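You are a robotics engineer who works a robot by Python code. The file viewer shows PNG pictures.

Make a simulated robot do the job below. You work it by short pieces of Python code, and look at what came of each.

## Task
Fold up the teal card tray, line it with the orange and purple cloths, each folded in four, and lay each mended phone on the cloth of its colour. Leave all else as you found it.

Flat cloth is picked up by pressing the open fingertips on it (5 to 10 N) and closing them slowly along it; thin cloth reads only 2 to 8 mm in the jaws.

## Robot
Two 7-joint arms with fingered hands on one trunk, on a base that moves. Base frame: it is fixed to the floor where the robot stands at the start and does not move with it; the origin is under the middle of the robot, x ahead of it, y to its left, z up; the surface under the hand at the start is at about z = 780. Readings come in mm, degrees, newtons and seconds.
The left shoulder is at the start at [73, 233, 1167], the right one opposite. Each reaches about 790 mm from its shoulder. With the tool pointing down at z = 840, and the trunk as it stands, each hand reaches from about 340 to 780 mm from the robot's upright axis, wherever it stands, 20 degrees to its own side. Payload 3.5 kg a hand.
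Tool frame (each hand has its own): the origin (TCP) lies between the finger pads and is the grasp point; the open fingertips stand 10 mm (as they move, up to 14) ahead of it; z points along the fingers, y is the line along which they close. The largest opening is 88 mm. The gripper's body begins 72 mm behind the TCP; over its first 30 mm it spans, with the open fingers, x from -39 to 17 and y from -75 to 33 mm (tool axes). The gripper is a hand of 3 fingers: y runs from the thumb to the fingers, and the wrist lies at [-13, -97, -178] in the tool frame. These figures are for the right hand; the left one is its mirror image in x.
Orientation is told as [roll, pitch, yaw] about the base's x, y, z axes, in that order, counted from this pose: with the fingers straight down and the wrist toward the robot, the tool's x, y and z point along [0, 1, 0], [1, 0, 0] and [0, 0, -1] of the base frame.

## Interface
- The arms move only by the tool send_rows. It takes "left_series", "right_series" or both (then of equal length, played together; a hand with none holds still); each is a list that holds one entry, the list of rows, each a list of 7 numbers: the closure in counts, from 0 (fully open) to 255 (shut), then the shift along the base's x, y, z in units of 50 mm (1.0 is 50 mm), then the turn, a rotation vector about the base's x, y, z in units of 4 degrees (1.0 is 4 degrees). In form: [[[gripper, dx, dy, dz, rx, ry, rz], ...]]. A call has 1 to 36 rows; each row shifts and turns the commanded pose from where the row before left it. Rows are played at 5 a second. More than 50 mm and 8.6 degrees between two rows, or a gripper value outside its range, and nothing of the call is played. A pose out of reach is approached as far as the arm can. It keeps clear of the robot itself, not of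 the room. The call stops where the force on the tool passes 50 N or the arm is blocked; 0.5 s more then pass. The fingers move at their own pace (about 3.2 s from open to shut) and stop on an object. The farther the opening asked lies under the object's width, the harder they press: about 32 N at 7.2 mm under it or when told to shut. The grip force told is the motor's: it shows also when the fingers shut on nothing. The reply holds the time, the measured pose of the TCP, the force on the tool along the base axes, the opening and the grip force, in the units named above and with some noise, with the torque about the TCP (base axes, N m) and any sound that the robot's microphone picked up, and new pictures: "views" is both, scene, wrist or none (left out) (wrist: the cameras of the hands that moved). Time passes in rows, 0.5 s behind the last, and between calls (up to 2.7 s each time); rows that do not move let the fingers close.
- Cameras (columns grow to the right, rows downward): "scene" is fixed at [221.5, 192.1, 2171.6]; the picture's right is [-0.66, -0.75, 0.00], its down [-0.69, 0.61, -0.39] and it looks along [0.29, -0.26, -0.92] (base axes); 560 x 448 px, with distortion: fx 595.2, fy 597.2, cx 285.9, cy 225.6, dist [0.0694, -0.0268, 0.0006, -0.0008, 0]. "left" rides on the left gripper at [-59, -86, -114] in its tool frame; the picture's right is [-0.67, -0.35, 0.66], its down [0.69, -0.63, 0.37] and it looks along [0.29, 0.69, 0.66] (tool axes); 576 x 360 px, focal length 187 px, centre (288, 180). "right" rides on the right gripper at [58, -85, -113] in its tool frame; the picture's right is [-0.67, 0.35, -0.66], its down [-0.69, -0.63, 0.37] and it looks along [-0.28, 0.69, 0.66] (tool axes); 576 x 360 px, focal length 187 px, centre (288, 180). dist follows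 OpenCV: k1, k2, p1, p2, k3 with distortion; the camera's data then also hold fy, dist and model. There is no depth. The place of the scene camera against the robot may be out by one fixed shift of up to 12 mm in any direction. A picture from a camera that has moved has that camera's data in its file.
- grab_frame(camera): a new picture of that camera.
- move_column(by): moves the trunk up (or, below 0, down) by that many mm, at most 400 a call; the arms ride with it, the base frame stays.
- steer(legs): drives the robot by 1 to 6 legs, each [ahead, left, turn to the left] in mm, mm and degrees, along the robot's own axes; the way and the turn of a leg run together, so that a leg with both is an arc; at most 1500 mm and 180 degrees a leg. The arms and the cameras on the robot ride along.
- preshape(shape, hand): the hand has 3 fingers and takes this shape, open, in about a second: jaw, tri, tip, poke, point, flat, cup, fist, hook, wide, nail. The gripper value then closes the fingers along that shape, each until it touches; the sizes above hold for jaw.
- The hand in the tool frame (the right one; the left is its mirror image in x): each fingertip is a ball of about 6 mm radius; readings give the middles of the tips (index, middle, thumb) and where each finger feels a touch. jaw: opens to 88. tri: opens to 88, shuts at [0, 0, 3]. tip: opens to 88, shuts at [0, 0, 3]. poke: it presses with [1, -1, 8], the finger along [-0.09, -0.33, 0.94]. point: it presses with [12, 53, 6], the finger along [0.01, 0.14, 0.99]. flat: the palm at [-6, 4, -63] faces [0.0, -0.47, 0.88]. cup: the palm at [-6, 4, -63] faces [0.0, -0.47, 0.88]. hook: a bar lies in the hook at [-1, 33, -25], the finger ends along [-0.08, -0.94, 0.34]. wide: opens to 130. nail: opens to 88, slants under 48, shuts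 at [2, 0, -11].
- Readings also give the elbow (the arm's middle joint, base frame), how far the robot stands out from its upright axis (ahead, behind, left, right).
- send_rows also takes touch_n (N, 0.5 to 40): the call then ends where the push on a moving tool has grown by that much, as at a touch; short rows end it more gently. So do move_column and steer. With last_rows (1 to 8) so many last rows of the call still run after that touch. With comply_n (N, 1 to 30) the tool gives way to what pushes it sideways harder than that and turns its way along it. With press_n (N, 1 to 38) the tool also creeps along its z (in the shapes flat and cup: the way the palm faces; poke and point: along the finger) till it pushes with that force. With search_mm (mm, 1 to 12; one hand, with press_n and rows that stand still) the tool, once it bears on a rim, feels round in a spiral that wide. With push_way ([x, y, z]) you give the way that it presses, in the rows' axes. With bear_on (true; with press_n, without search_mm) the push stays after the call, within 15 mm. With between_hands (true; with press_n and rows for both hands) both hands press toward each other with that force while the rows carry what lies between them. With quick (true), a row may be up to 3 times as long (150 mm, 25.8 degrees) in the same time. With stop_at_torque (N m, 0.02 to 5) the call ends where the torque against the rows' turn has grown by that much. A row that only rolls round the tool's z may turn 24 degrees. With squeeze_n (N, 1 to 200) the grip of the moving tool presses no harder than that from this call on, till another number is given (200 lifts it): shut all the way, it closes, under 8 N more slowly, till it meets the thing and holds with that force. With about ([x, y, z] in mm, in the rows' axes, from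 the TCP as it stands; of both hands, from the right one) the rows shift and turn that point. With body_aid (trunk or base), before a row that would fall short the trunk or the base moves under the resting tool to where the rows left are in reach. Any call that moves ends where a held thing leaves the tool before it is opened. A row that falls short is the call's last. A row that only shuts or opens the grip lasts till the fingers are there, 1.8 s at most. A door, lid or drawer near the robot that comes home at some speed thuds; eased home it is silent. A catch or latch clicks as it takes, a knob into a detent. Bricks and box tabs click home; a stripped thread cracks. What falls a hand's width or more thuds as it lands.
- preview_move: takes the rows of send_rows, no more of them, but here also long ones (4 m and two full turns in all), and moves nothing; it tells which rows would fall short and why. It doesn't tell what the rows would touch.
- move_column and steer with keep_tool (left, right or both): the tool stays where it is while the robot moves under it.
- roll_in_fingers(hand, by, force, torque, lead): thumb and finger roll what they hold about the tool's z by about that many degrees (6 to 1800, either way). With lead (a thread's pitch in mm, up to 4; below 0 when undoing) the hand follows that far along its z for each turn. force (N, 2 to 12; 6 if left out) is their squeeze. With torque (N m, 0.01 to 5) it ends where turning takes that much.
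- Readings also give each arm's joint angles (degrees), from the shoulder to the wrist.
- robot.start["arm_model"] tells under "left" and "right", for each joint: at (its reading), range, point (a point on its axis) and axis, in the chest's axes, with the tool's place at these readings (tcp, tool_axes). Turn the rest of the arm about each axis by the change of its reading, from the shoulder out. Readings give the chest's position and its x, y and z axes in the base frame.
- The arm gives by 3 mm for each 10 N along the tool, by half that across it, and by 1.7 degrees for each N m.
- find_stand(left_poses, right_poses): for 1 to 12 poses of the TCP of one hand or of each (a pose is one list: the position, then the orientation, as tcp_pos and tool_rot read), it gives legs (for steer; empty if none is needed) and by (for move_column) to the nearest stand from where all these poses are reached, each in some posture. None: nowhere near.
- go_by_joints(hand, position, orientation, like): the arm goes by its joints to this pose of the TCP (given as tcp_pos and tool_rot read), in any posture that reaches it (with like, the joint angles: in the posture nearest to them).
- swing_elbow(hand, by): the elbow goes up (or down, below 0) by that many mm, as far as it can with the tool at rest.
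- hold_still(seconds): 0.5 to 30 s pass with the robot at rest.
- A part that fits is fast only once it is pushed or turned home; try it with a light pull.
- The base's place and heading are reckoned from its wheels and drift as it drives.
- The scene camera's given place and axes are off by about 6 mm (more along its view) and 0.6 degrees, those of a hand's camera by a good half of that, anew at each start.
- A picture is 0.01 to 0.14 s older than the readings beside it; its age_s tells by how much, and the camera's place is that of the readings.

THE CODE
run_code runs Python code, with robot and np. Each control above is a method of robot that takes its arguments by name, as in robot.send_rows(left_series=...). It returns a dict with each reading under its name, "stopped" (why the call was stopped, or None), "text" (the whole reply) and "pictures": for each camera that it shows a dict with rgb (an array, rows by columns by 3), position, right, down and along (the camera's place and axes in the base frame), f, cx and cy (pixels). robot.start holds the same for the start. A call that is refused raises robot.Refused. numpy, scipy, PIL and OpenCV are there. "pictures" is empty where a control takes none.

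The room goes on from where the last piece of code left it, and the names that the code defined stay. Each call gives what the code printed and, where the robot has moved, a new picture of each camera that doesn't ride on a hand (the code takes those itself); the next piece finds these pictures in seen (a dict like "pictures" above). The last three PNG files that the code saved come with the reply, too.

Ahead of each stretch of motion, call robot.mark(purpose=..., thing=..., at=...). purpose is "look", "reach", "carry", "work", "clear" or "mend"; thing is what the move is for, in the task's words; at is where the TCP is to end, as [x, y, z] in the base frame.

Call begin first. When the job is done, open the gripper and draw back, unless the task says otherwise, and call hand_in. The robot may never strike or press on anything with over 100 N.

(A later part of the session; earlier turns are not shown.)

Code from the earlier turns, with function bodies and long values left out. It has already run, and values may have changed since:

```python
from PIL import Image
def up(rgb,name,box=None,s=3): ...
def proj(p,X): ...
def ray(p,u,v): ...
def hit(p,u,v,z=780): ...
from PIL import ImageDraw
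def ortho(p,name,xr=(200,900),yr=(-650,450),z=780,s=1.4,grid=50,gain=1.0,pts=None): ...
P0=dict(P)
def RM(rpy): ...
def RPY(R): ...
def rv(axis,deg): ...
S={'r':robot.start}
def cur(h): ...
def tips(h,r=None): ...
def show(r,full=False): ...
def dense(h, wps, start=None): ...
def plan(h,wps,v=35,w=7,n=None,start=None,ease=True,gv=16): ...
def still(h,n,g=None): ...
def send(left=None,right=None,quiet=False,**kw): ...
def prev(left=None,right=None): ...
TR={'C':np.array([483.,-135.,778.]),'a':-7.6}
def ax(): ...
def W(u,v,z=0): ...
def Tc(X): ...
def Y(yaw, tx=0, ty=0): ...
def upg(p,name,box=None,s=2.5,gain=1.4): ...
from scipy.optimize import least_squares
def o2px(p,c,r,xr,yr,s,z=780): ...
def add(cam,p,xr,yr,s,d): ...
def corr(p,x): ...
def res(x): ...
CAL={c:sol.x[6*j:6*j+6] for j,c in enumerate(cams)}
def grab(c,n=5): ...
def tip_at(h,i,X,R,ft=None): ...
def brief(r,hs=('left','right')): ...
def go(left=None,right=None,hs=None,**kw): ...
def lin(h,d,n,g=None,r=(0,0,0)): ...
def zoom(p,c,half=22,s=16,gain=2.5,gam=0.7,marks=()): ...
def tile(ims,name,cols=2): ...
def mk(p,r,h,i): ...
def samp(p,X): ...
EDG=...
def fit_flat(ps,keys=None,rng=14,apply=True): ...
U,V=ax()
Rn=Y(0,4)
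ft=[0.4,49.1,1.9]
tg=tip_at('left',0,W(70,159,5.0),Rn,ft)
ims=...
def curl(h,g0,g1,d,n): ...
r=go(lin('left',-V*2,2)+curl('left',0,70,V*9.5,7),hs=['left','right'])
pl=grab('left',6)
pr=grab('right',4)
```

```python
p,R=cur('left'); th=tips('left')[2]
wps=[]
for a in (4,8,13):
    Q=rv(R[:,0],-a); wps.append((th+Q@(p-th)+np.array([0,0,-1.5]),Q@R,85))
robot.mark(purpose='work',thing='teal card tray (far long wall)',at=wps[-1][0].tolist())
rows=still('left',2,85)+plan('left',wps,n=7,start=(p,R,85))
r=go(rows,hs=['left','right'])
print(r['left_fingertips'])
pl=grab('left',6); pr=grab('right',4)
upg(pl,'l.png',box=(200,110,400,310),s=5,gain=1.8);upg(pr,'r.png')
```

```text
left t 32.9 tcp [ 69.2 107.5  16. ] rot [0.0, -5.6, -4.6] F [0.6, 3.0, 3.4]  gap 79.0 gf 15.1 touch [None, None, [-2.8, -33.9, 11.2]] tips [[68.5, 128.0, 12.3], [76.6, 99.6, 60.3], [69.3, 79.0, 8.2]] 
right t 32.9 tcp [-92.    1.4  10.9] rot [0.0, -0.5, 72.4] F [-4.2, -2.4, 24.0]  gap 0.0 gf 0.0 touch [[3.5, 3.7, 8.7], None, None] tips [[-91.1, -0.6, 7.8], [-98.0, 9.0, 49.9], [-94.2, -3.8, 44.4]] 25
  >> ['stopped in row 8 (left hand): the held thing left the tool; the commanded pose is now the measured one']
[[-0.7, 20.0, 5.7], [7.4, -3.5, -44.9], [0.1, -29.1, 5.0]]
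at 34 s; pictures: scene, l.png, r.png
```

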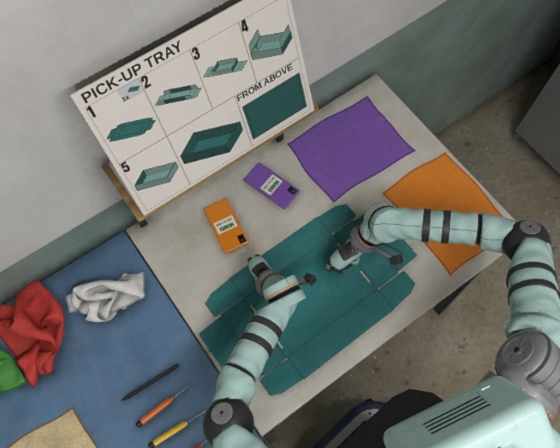

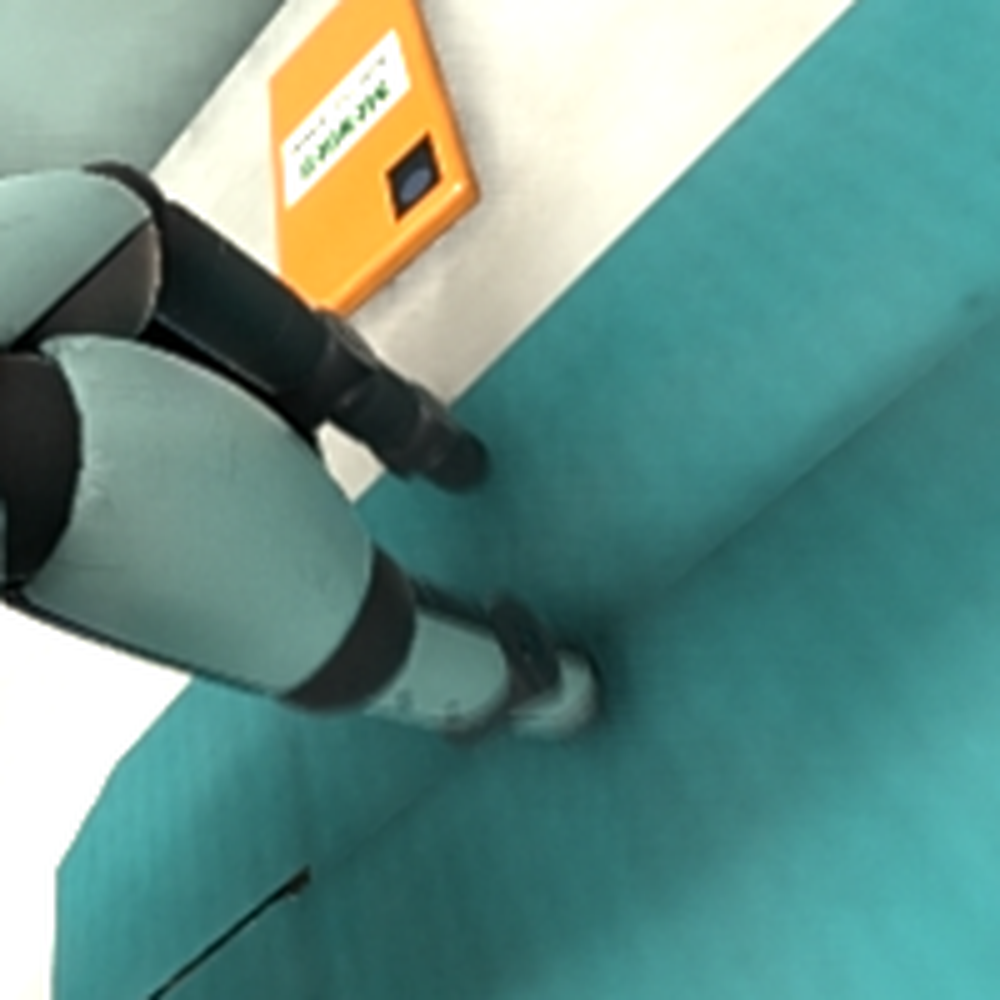

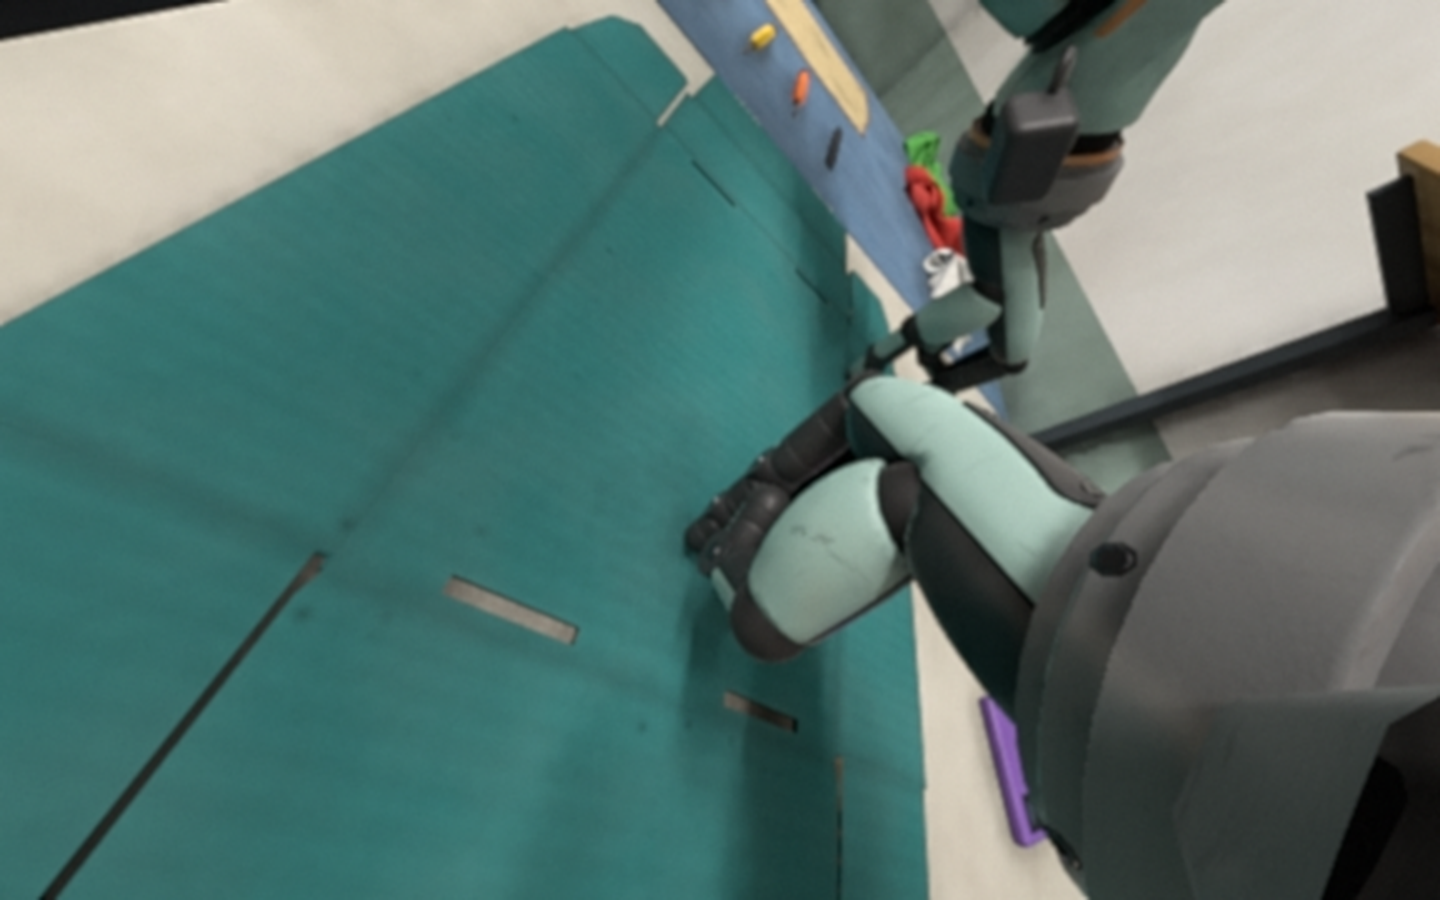

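```python
tg=W(66,66,11)
robot.mark(purpose='mend',thing='teal card tray (draw it to the table edge)',at=tg.tolist())
r=go(plan('left',[(W(68,95,26),Y(0,-3),40),(W(66,70,18),Y(0,0),0),(tg,Y(0,0),0)],n=9))
r=go(still('left',6),press_n=9,bear_on=True,push_way=[0,0,-1])
r=go(right=still('right',4),press_n=7,bear_on=True,push_way=[0,0,-1],hs=['left','right'])
P={c:grab(c) for c in ['scene']}
fit_flat([P['scene']])
# table's front edge
pts=[]
for y in np.arange(-600,130,20.):
    x0=282.3+0.1*(y+127); ss=np.arange(-15,15,.25); c=samp(P0s:=corr(P0['scene'],CAL['scene']),np.array([[x0+s_,y,779] for s_ in ss])).mean(1)
    if c[-8:].mean()-c[:8].mean()>45 and c[-8:].mean()>140: pts.append((y,x0+ss[np.argmax(c>(c[-8:].mean()+c[:8].mean())/2)]))
pts=np.array(pts); EDGE=np.polyfit(pts[:,0],pts[:,1],1); print(EDGE[0],EDGE[1],len(pts),np.std(np.polyval(EDGE,pts[:,0])-pts[:,1]))
print([Tc([np.polyval(EDGE,y),y,779]) for y in(-400,-127,140)])
```

```text
left t 36.7 tcp [66.  66.7  9.8] rot [-0.1, -0.4, -4.6] F [1.5, 3.3, 2.4]  gap 82.6 gf 0.2 touch None tips [[66.1, 115.8, 8.5], [72.9, 63.8, 49.6], [66.1, 16.1, 7.5]] 
left t 38.4 tcp [65.9 66.3  7.2] rot [-0.1, -0.1, -4.7] F [-2.9, 2.7, 8.8] [-1.38, 2.45, 6.61] gap 73.0 gf 0.0 touch [[-1.0, 50.1, 5.7], None, [-0.9, -53.8, 6.1]] tips [[65.4, 116.9, 6.1], [72.9, 63.7, 47.0], [66.7, 15.4, 7.0]] 9
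left t 39.7 tcp [64.6 67.5  8.3] rot [0.0, -0.4, -4.7] F [0.2, 1.3, 9.6] [-2.02, 1.87, 9.64] gap 72.3 gf 0.1 touch [[-2.2, 48.8, 7.1], None, [-1.7, -52.8, 5.8]] tips [[64.7, 112.7, 6.0], [71.5, 64.7, 48.1], [64.5, 18.5, 7.3]] 9
right t 39.7 tcp [-91.6   1.3   9.1] rot [0.0, -0.2, 72.4] F [0.6, 1.6, 8.9] [1.39, 3.17, 11.85] gap 0.0 gf 0.0 touch [[5.1, -4.5, 6.8], None, None] tips [[-97.2, -2.8, 9.4], [-97.4, 9.0, 48.1], [-93.6, -3.9, 42.6]] 7
n 84 res 0.48 [ 474.4 -133.4  781. ] -4.66
0.09785861713106346 295.36515307877534 18 0.20033821687090925
[array([-283.4, -195.8,   -2. ]), array([  -9.2, -191.3,   -2. ]), array([ 259.1, -187. ,   -2. ])]
at 40 s; pictures: scene
```

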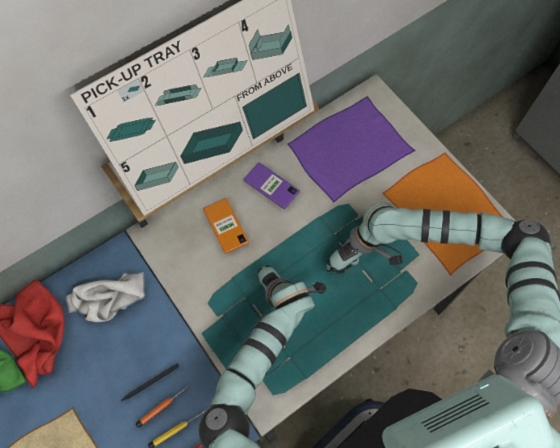

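```python
d=np.array([-132,13,0.])
robot.mark(purpose='carry',thing='teal card tray (draw it to the table edge)',at=(cur('left')[0]+d).tolist())
r=robot.steer(legs=[[-132,13,0]]); S['r']=r; print(r['text'])
TR['C']=TR['C']+d
P={c:grab(c) for c in ['scene','left','right']}
ortho(P['scene'],'s.png',xr=(120,620),yr=(-440,210),s=2.2,gain=1.4,z=782,pts=[W(*q) for e in EDG.values() for q in e])
```

```text
t: 42.0
left_tcp_pos: [419.5, -56.5, 791.5]
left_tool_rot: [-0.1, -1.3, -4.7]
left_force: [-4.4, 2.6, 12.3]
left_wrist_torque: [-0.2, -0.3, 0.07]
left_finger_gap: 74.0
left_grasp_force: 0.0
left_shape: nail
left_fingertips: [[0.2, 35.4, 2.8], [6.9, -2.6, -39.8], [0.0, -50.5, 0.9]]
left_touch: [[-2.0, 39.2, 11.3], -, -]
left_joint angles: [73.7, 13.5, -76.3, 72.4, 52.4, -81.8, 103.3]
left_elbow: [216.0, 226.0, 1030.0]
right_tcp_pos: [340.7, -206.2, 788.8]
right_tool_rot: [0.0, -0.2, 72.2]
right_force: [2.0, 1.4, 4.3]
right_wrist_torque: [-0.11, 0.02, 0.26]
right_finger_gap: 0.0
right_grasp_force: 0.1
right_shape: poke
right_fingertips: [[3.7, -6.8, -1.3], [-8.8, -3.8, -39.0], [4.6, -3.0, -33.5]]
right_touch: [[6.3, -6.7, 6.2], -, -]
right_joint angles: [41.9, 60.9, -48.5, 96.3, 107.6, -58.8, -28.8]
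right_elbow: [88.0, -457.0, 1030.0]
trunk travel left (down, up): [-227.0, 227.0]
robot x, y, heading: [-128.2, 12.1, -0.1]
stands out: [590.0, 260.0, 300.0, 540.0]
chest position: [-117.4, 13.0, 1150.2]
chest axes: [[0.9904, -0.0027, -0.138], [0.0028, 1.0, 0.0005], [0.138, -0.0009, 0.9904]]
at 43 s; pictures: scene, s.png
```

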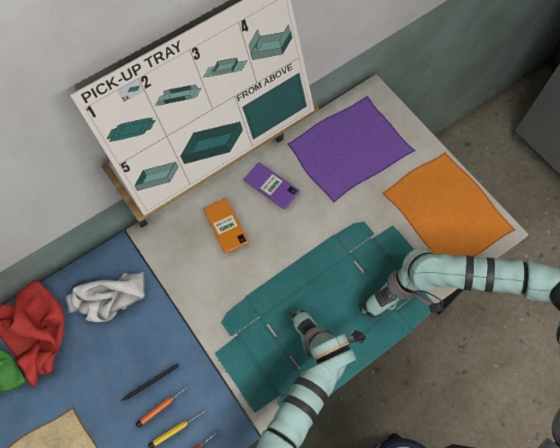

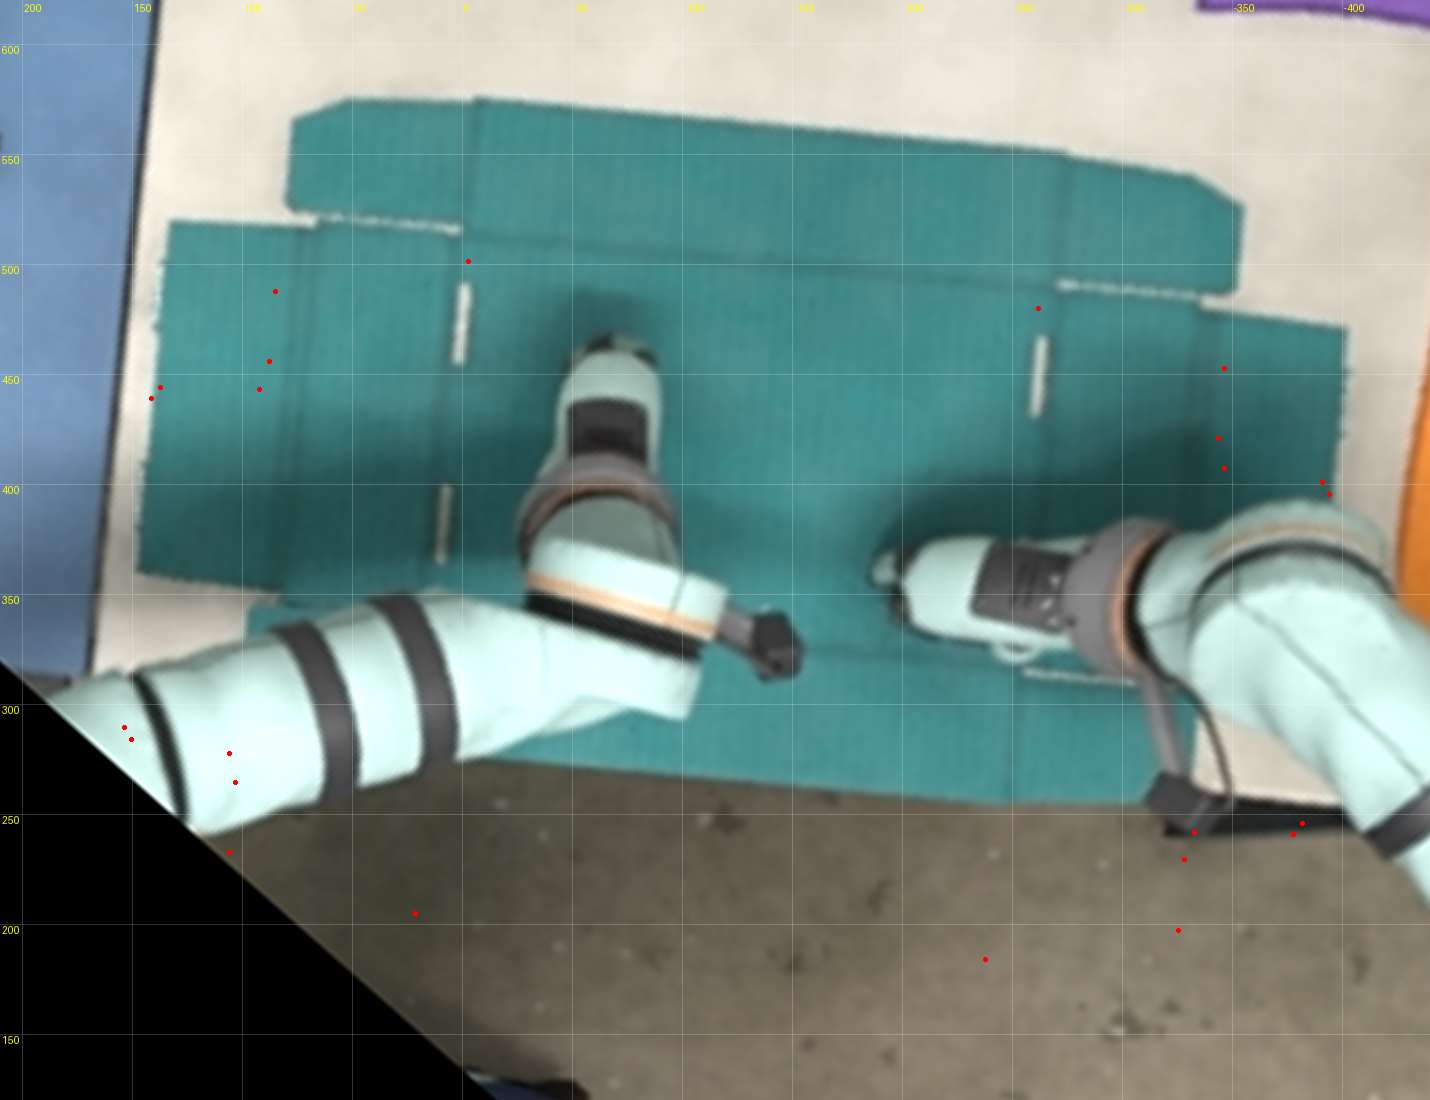

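```python
TR['C']=np.array([413.,-128,781]); 
fit_flat([P['scene']],rng=16); Cs=(TR['C'].copy(),TR['a'])
fit_flat([P['left'],P['right']],rng=10)
U,V=ax()
print([Tc([np.polyval(EDGE,y),y,779]) for y in(-400,-127,140)])
print(Tc(tips('left')),Tc(tips('right')))
pp=[W(*q) for e in EDG.values() for q in e]+[W(u,v) for u in(-131.8,131.8) for v in(-45.7,45.7)]
ortho(P['left'],'l.png',xr=(220,620),yr=(-440,210),s=2.2,gain=1.4,z=782,pts=pp)
ortho(P['right'],'r.png',xr=(220,620),yr=(-440,210),s=2.2,gain=1.4,z=782,pts=pp)
```

```text
n 67 res 0.24 [ 415.6 -127.   781. ] -5.2
n 43 res 0.23 [ 417.5 -122.8  781. ] -5.15
[array([-290.6, -135.7,   -2. ]), array([ -16.3, -133.6,   -2. ]), array([ 252. , -131.6,   -2. ])]
[[ 66.7  31.5   8.5]
 [ 73.1  -7.5  50.2]
 [ 65.8 -54.4   8.5]] [[-95.8 -74.1   9.1]
 [-95.8 -61.3  46.8]
 [-92.  -74.1  41.3]]
at 43 s; pictures: l.png, r.png
```

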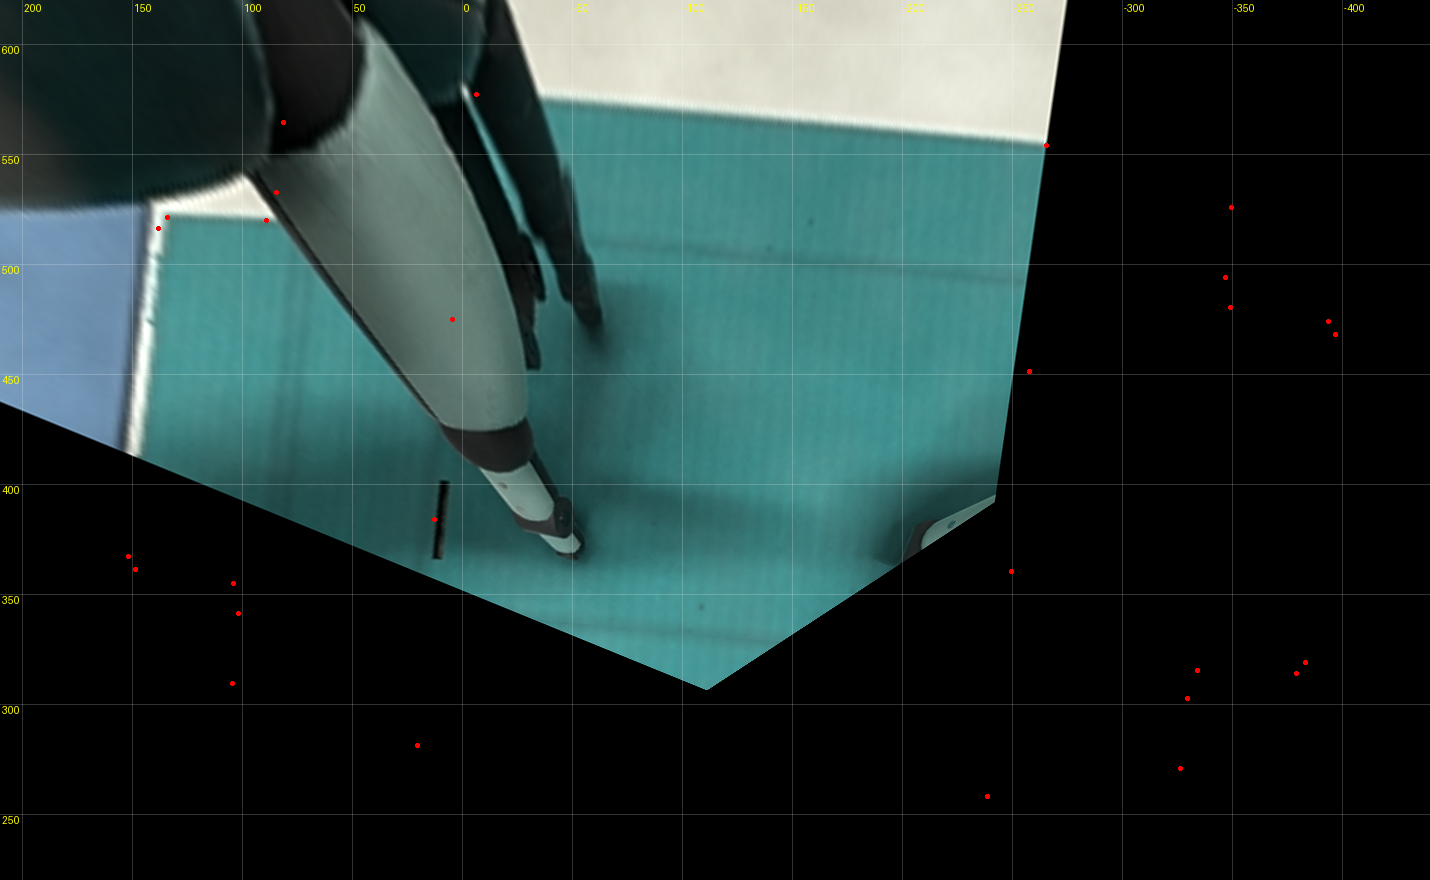

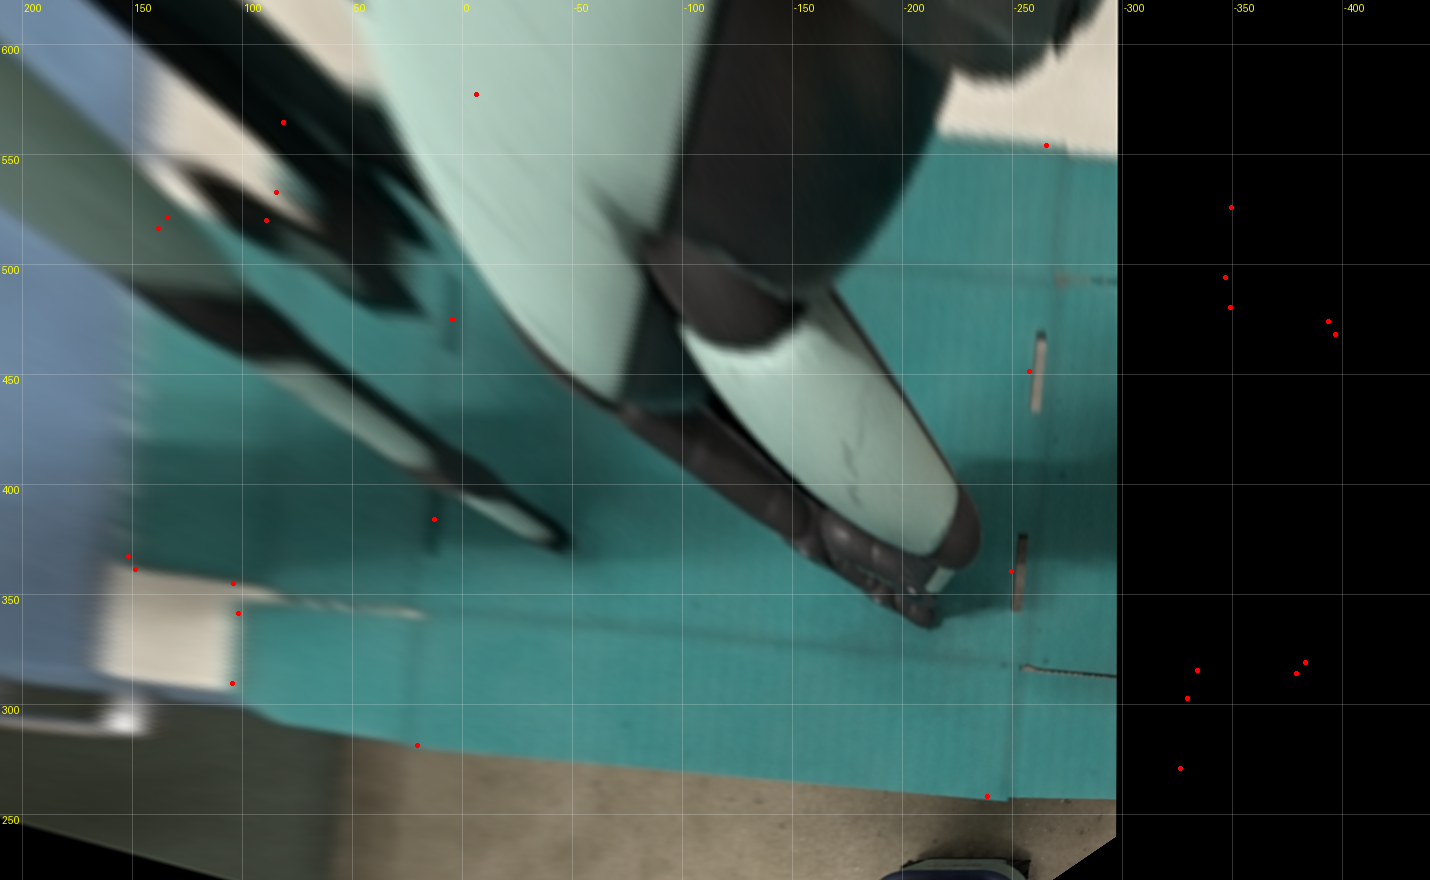

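```python
TR['C']=np.array([417.2,-126,781]); TR['a']=-5.15; U,V=ax()
FTN={'left':np.array([[-1.0,25.2,-10.5],[7.9,-3,-39.3],[-0.3,-26,-12.3]])}
FTN['right']=FTN['left']*[-1,1,1]
def T(h,i,X,R): return (np.asarray(X)-R@FTN[h][i],R)
Rh=Y(0,-25)
L=plan('left',[(W(66,-15,30),Y(0,-2),0),(*T('left',2,W(58,-140,28),Y(0,-20)),120),(*T('left',2,W(55,-164,12),Rh),145),(*T('left',2,W(55,-164,-11),Rh),145),(*T('left',2,W(55,-156,-12),Rh),145)],v=25,w=5)
Rr=plan('right',[(W(-92,-62,26),),(W(-88,-5,26),),(W(-88,5,11),)],n=12)
print(len(L)); prev(L,Rr)
robot.mark(purpose='reach',thing='teal card tray (near long wall)',at=T('left',2,W(55,-156,-12),Rh)[0].tolist())
r=go(L,Rr)
r=go(right=still('right',5),press_n=15,bear_on=True,push_way=[0,0,-1])
pl=grab('left',4); pr=grab('right',4)
upg(pl,'l.png');upg(pr,'r.png')
```

```text
14
every row is in reach
left fingertips at the last pose, as now bent (base frame): [[341.0, -63.0, 788.0], [277.0, -50.0, 804.0], [251.0, -54.0, 747.0]]
right fingertips at the last pose, as now bent (base frame): [[410.0, -221.0, 792.0], [422.0, -219.0, 830.0], [409.0, -215.0, 825.0]]
left t 46.4 tcp [  55.3 -126.9  -11.7] rot [0.0, -25.2, -5.2] F [-2.0, 1.0, 3.6]  gap 37.6 gf 0.1 touch [[-4.1, 21.4, -4.6], None, None] tips [[54.6, -108.7, 8.6], [62.3, -146.2, 23.2], [54.4, -154.0, -12.3]] 
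right t 46.4 tcp [-88.    6.3  10.4] rot [0.1, -0.2, 72.3] F [1.5, -0.2, 0.9]  gap 0.0 gf 0.0 touch [[4.0, 2.2, 8.3], None, None] tips [[-88.3, 4.5, 8.7], [-93.8, 14.1, 49.4], [-90.0, 1.2, 43.9]] 
right t 47.9 tcp [-87.2   6.4   9.7] rot [-0.1, -0.4, 72.2] F [2.5, -1.0, 15.8] [2.56, -0.16, 13.51] gap 0.0 gf 0.1 touch [[5.2, 0.5, 8.1], None, None] tips [[-89.8, 3.1, 8.8], [-93.1, 14.0, 48.7], [-89.3, 1.1, 43.2]] 15
at 48 s; pictures: scene, l.png, r.png
```

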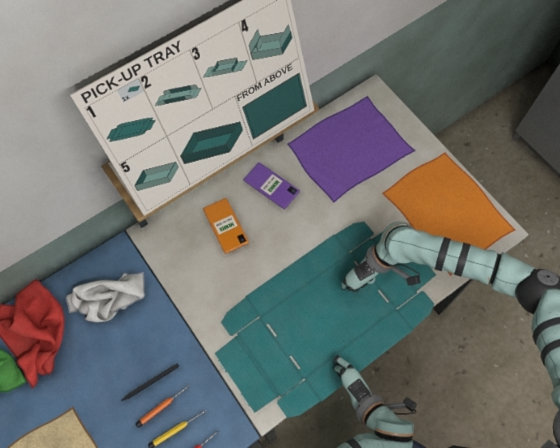

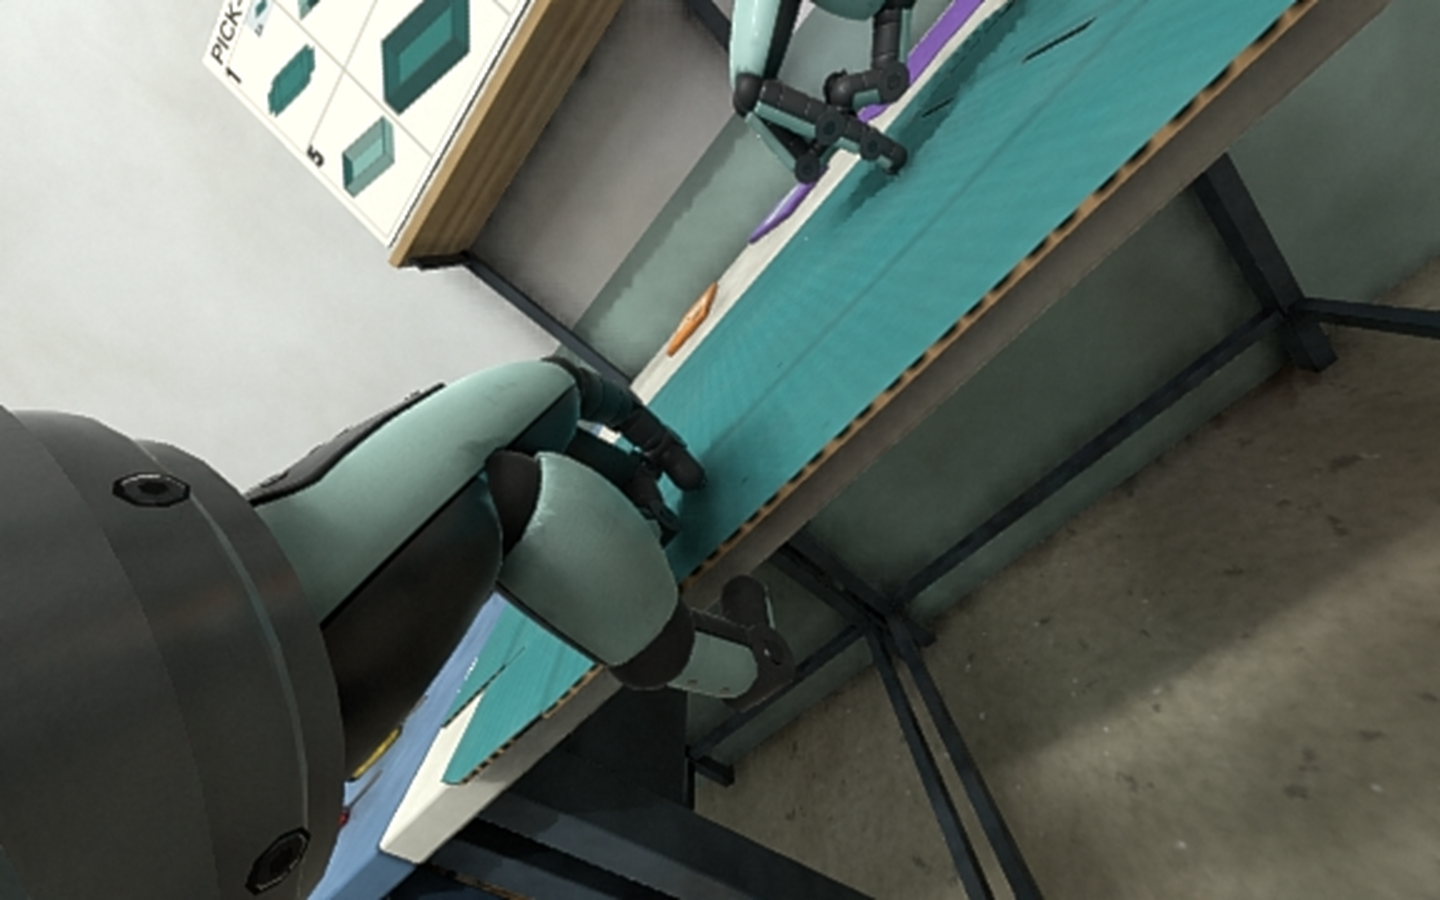

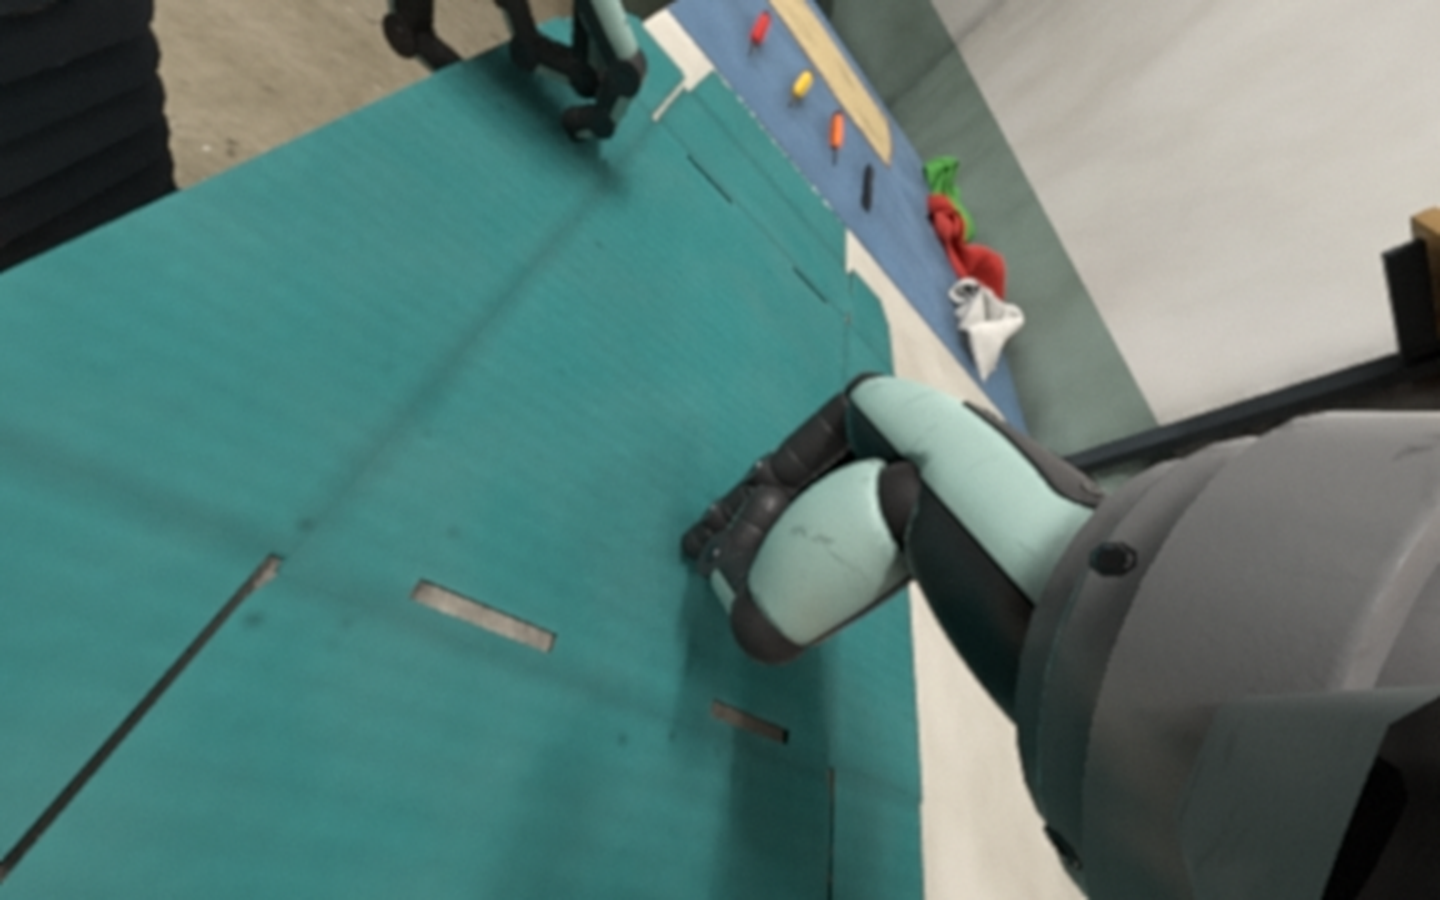

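```python
def arc(side,th,r,off=8.5,c=87.,z0=-0.5):
    t=np.radians(th); return side*(c+r*np.cos(t)+off*np.sin(t)), z0+r*np.sin(t)-off*np.cos(t)
wps=[T('left',2,W(55,-144,-10),Y(0,-25))]
for th,rr,tl in[(15,53,-24),(35,51,-20),(55,49,-16),(75,48,-12),(95,48,-8),(110,48,-5),(122,48,-3)]:
    wps.append(T('left',2,W(55,*arc(-1,th,rr)),Y(0,tl)))
robot.mark(purpose='work',thing='teal card tray (near long wall)',at=wps[-1][0].tolist())
r=go(plan('left',wps,v=11,w=4),hs=['left','right'])
pl=grab('left',4); pr=grab('right',4)
upg(pl,'l.png');upg(pr,'r.png')
```

```text
left t 51.1 tcp [ 55.9 -41.8  30.7] rot [-0.2, -2.9, -5.4] F [-2.9, 6.1, -3.8]  gap 40.6 gf 0.0 touch [None, None, [-4.4, -21.8, -15.1]] tips [[54.9, -18.0, 43.1], [62.9, -46.4, 70.3], [53.2, -67.8, 41.6]] 
right t 51.1 tcp [-87.4   7.6  12.8] rot [-0.1, -0.5, 72.1] F [3.7, -0.8, 12.7]  gap 0.0 gf 0.0 touch [[2.4, 7.9, 9.7], None, None] tips [[-83.4, 7.5, 8.6], [-93.3, 15.2, 51.8], [-89.6, 2.3, 46.3]] 15
at 51 s; pictures: scene, l.png, r.png
```

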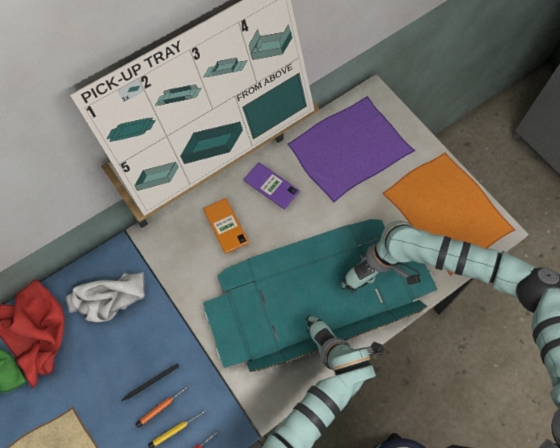

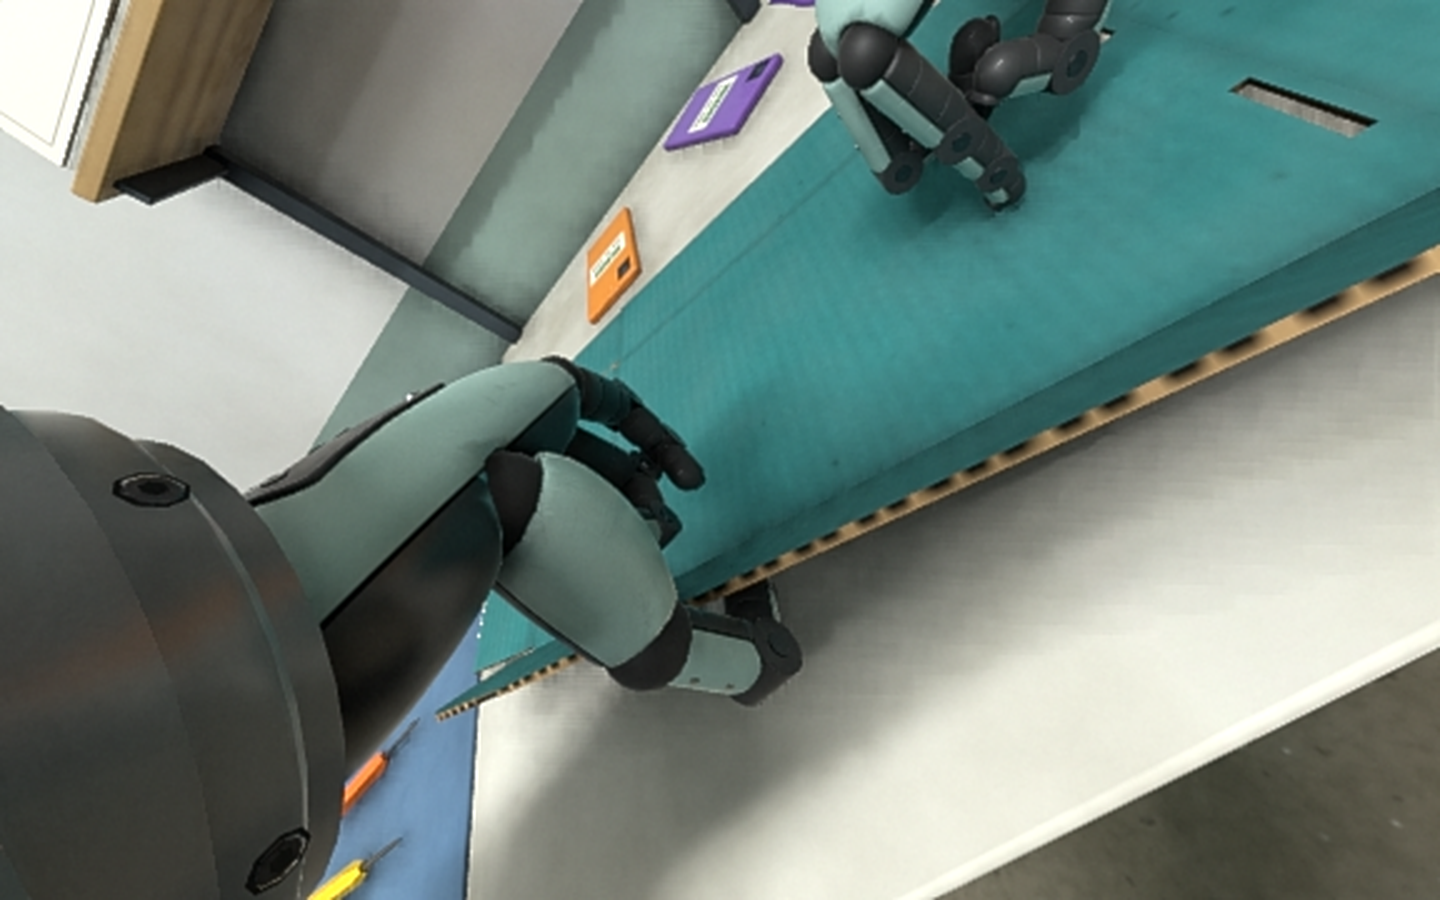

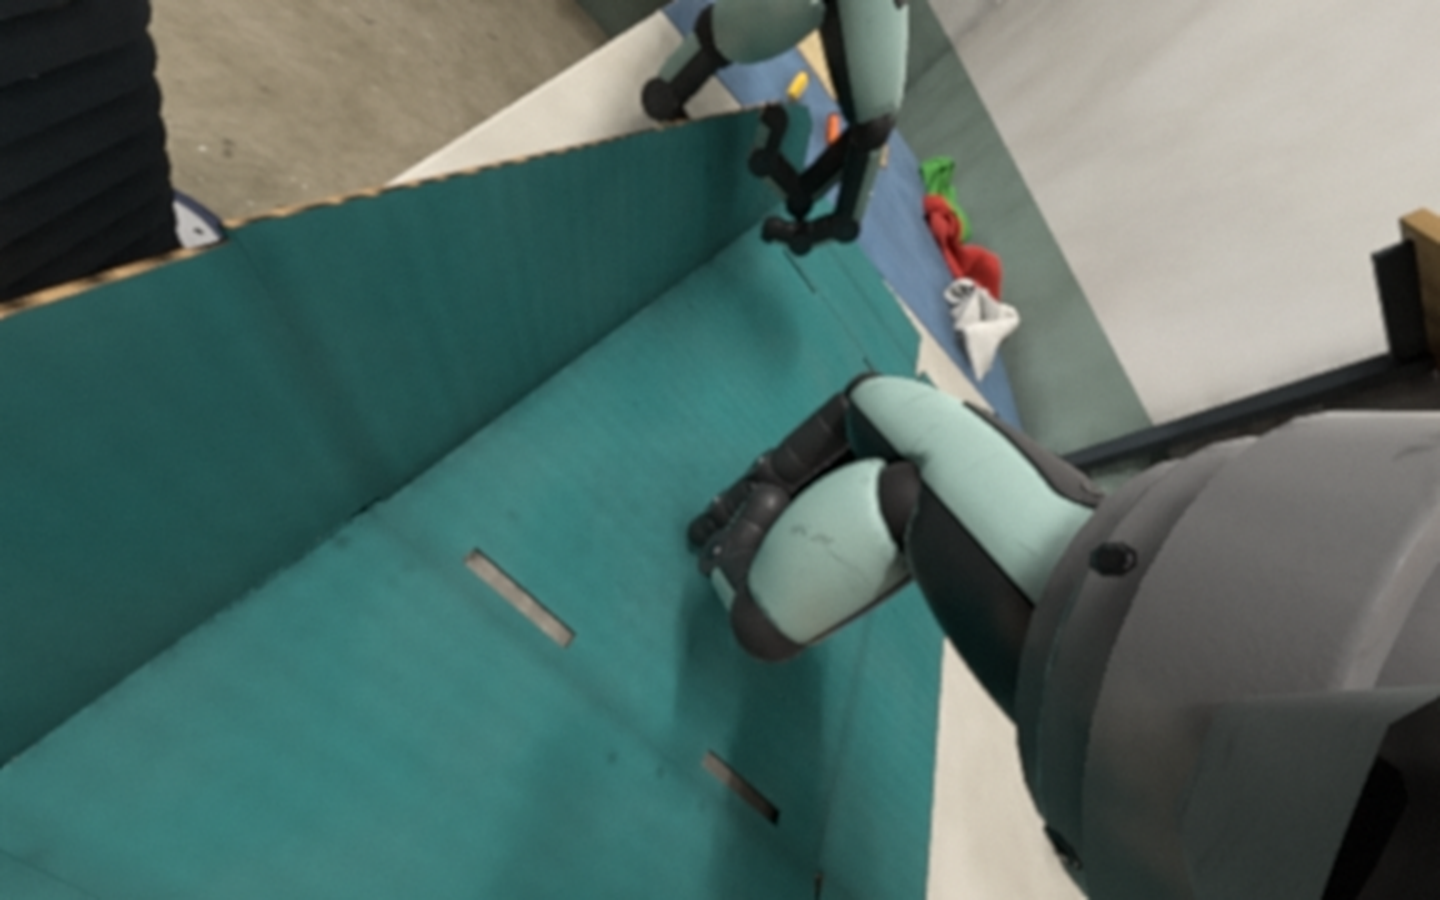

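```python
def panels(q):
    # q: angles (deg): N,F long walls; eNL,eNR,eFL,eFR ears; L1..L3,R1..R3 end creases. Outlines in the tray frame (u,v,z), mid-plane
    g=lambda k:np.radians(q.get(k,0)); z0=-0.5; out={}
    out['base']=np.array([[138.5,87,z0],[138.5,-87,z0],[-138.5,-87,z0],[-138.5,87,z0]])
    for nm,sv in(('N',-1),('F',1)):
        t=g(nm); d=np.array([0,sv*np.cos(t),np.sin(t)]); n=np.array([0,-sv*np.sin(t),np.cos(t)]); o=np.array([0,sv*87,z0]); e=np.array([1.,0,0])
        out[nm]=np.array([o+135.3*e,o+135.3*e+61.6*d,o-135.3*e+61.6*d,o-135.3*e])
        for en,su in(('L',1),('R',-1)):
            a=g('e'+nm+en); k=su*e*np.cos(a)+n*np.sin(a); h=o+su*135.3*e
            out['e'+nm+en]=np.array([h+x*k+y*d for x,y in[(0,2),(0,60),(56,56.5),(81,44),(81,5),(78,2)]])
    for en,su in(('L',1),('R',-1)):
        o=np.array([su*138.5,0,z0]); t=0
        for j,(ln,w0,w1) in enumerate([(63,86.5,86.5),(7,83.5,83.5),(60,83.5,80.2)]):
            t+=g(en+str(j+1)); d=np.array([su*np.cos(t),0,np.sin(t)]); y=np.array([0,1.,0])
            out[en+str(j+1)]=np.array([o+w0*y,o+ln*d+w1*y,o+ln*d-w1*y,o-w0*y]); o=o+ln*d
    return out
def Wv(A):
    U,V=ax(); A=np.asarray(A,float); return TR['C']+A[...,:1]*U+A[...,1:2]*V+A[...,2:3]*np.array([0,0,1.])
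def overlay(p,q,name,s=2.5,box=None,gain=1.4,extra=()):
    a=np.clip(p['rgb']*gain,0,255).astype(np.uint8); im=Image.fromarray(a); box=box or (0,0,im.width,im.height)
    im=im.crop(box); im=im.resize((int(im.width*s),int(im.height*s)),Image.LANCZOS); d=ImageDraw.Draw(im,'RGBA')
    polys=list(panels(q).values())+[np.array([[u-2.5,v-17.5,1],[u-2.5,v+17.5,1],[u+2.5,v+17.5,1],[u+2.5,v-17.5,1]]) for u in(-131.8,131.8) for v in(-45.7,45.7)] if q is not None else []
    for poly in polys:
        for i in range(len(poly)):
            X=Wv(np.linspace(poly[i],poly[(i+1)%len(poly)],12)); uv=(proj(p,X)-box[:2])*s
            for a_,b_ in zip(uv[:-1],uv[1:]):
                if np.isfinite([a_,b_]).all() and np.abs([a_,b_]).max()<5000: d.line([tuple(a_),tuple(b_)],fill=(255,40,40,150))
    for X in extra:
        uv=(proj(p,X)-box[:2])*s
        if np.isfinite(uv).all(): d.ellipse([uv[0]-3,uv[1]-3,uv[0]+3,uv[1]+3],fill=(255,255,0,255))
    if name: im.save(name)
    return im
def tr_from_slots(p,d,s=2.5):
    A=np.array([[u,v] for u,v in d]); B=np.array([hit(p,x/s,y/s,782)[:2] for x,y in d.values()])
    def f(x):
        TR['C'][:2]=x[:2];TR['a']=x[2]; return (Wv(np.c_[A,np.zeros(len(A))])[:,:2]-B).ravel()
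    s_=least_squares(f,[*TR['C'][:2],TR['a']]); f(s_.x); print(TR,np.abs(s_.fun).max().round(1))
tr_from_slots(pr,{(-131.8,-45.7):(518,597),(-131.8,45.7):(740,787),(131.8,-45.7):(801,273)})
ps=grab('scene'); fit_flat([ps,pl,pr],keys=['far','Lend','Rend','eFL','eFR','LsF','RsF'],rng=8); U,V=ax()
Q={'N':62}
overlay(pr,Q,'r.png');overlay(pl,Q,'l.png');overlay(ps,Q,'s.png',s=5,box=(180,190,460,430))
print(Tc(tips('left')),Tc(tips('right')))
```

```text
{'C': array([ 461. , -135.5,  781. ]), 'a': np.float64(-22.48836092510661)} 11.9
n 68 res 0.73 [ 458.4 -141.4  781. ] -21.42
[[  47.   -76.7   43.1]
 [  46.7 -106.1   70.3]
 [  31.4 -124.    41.6]] [[-78.7 -13.5   8.6]
 [-86.1  -3.3  51.8]
 [-86.  -16.7  46.3]]
at 51 s; pictures: r.png, l.png, s.png
```

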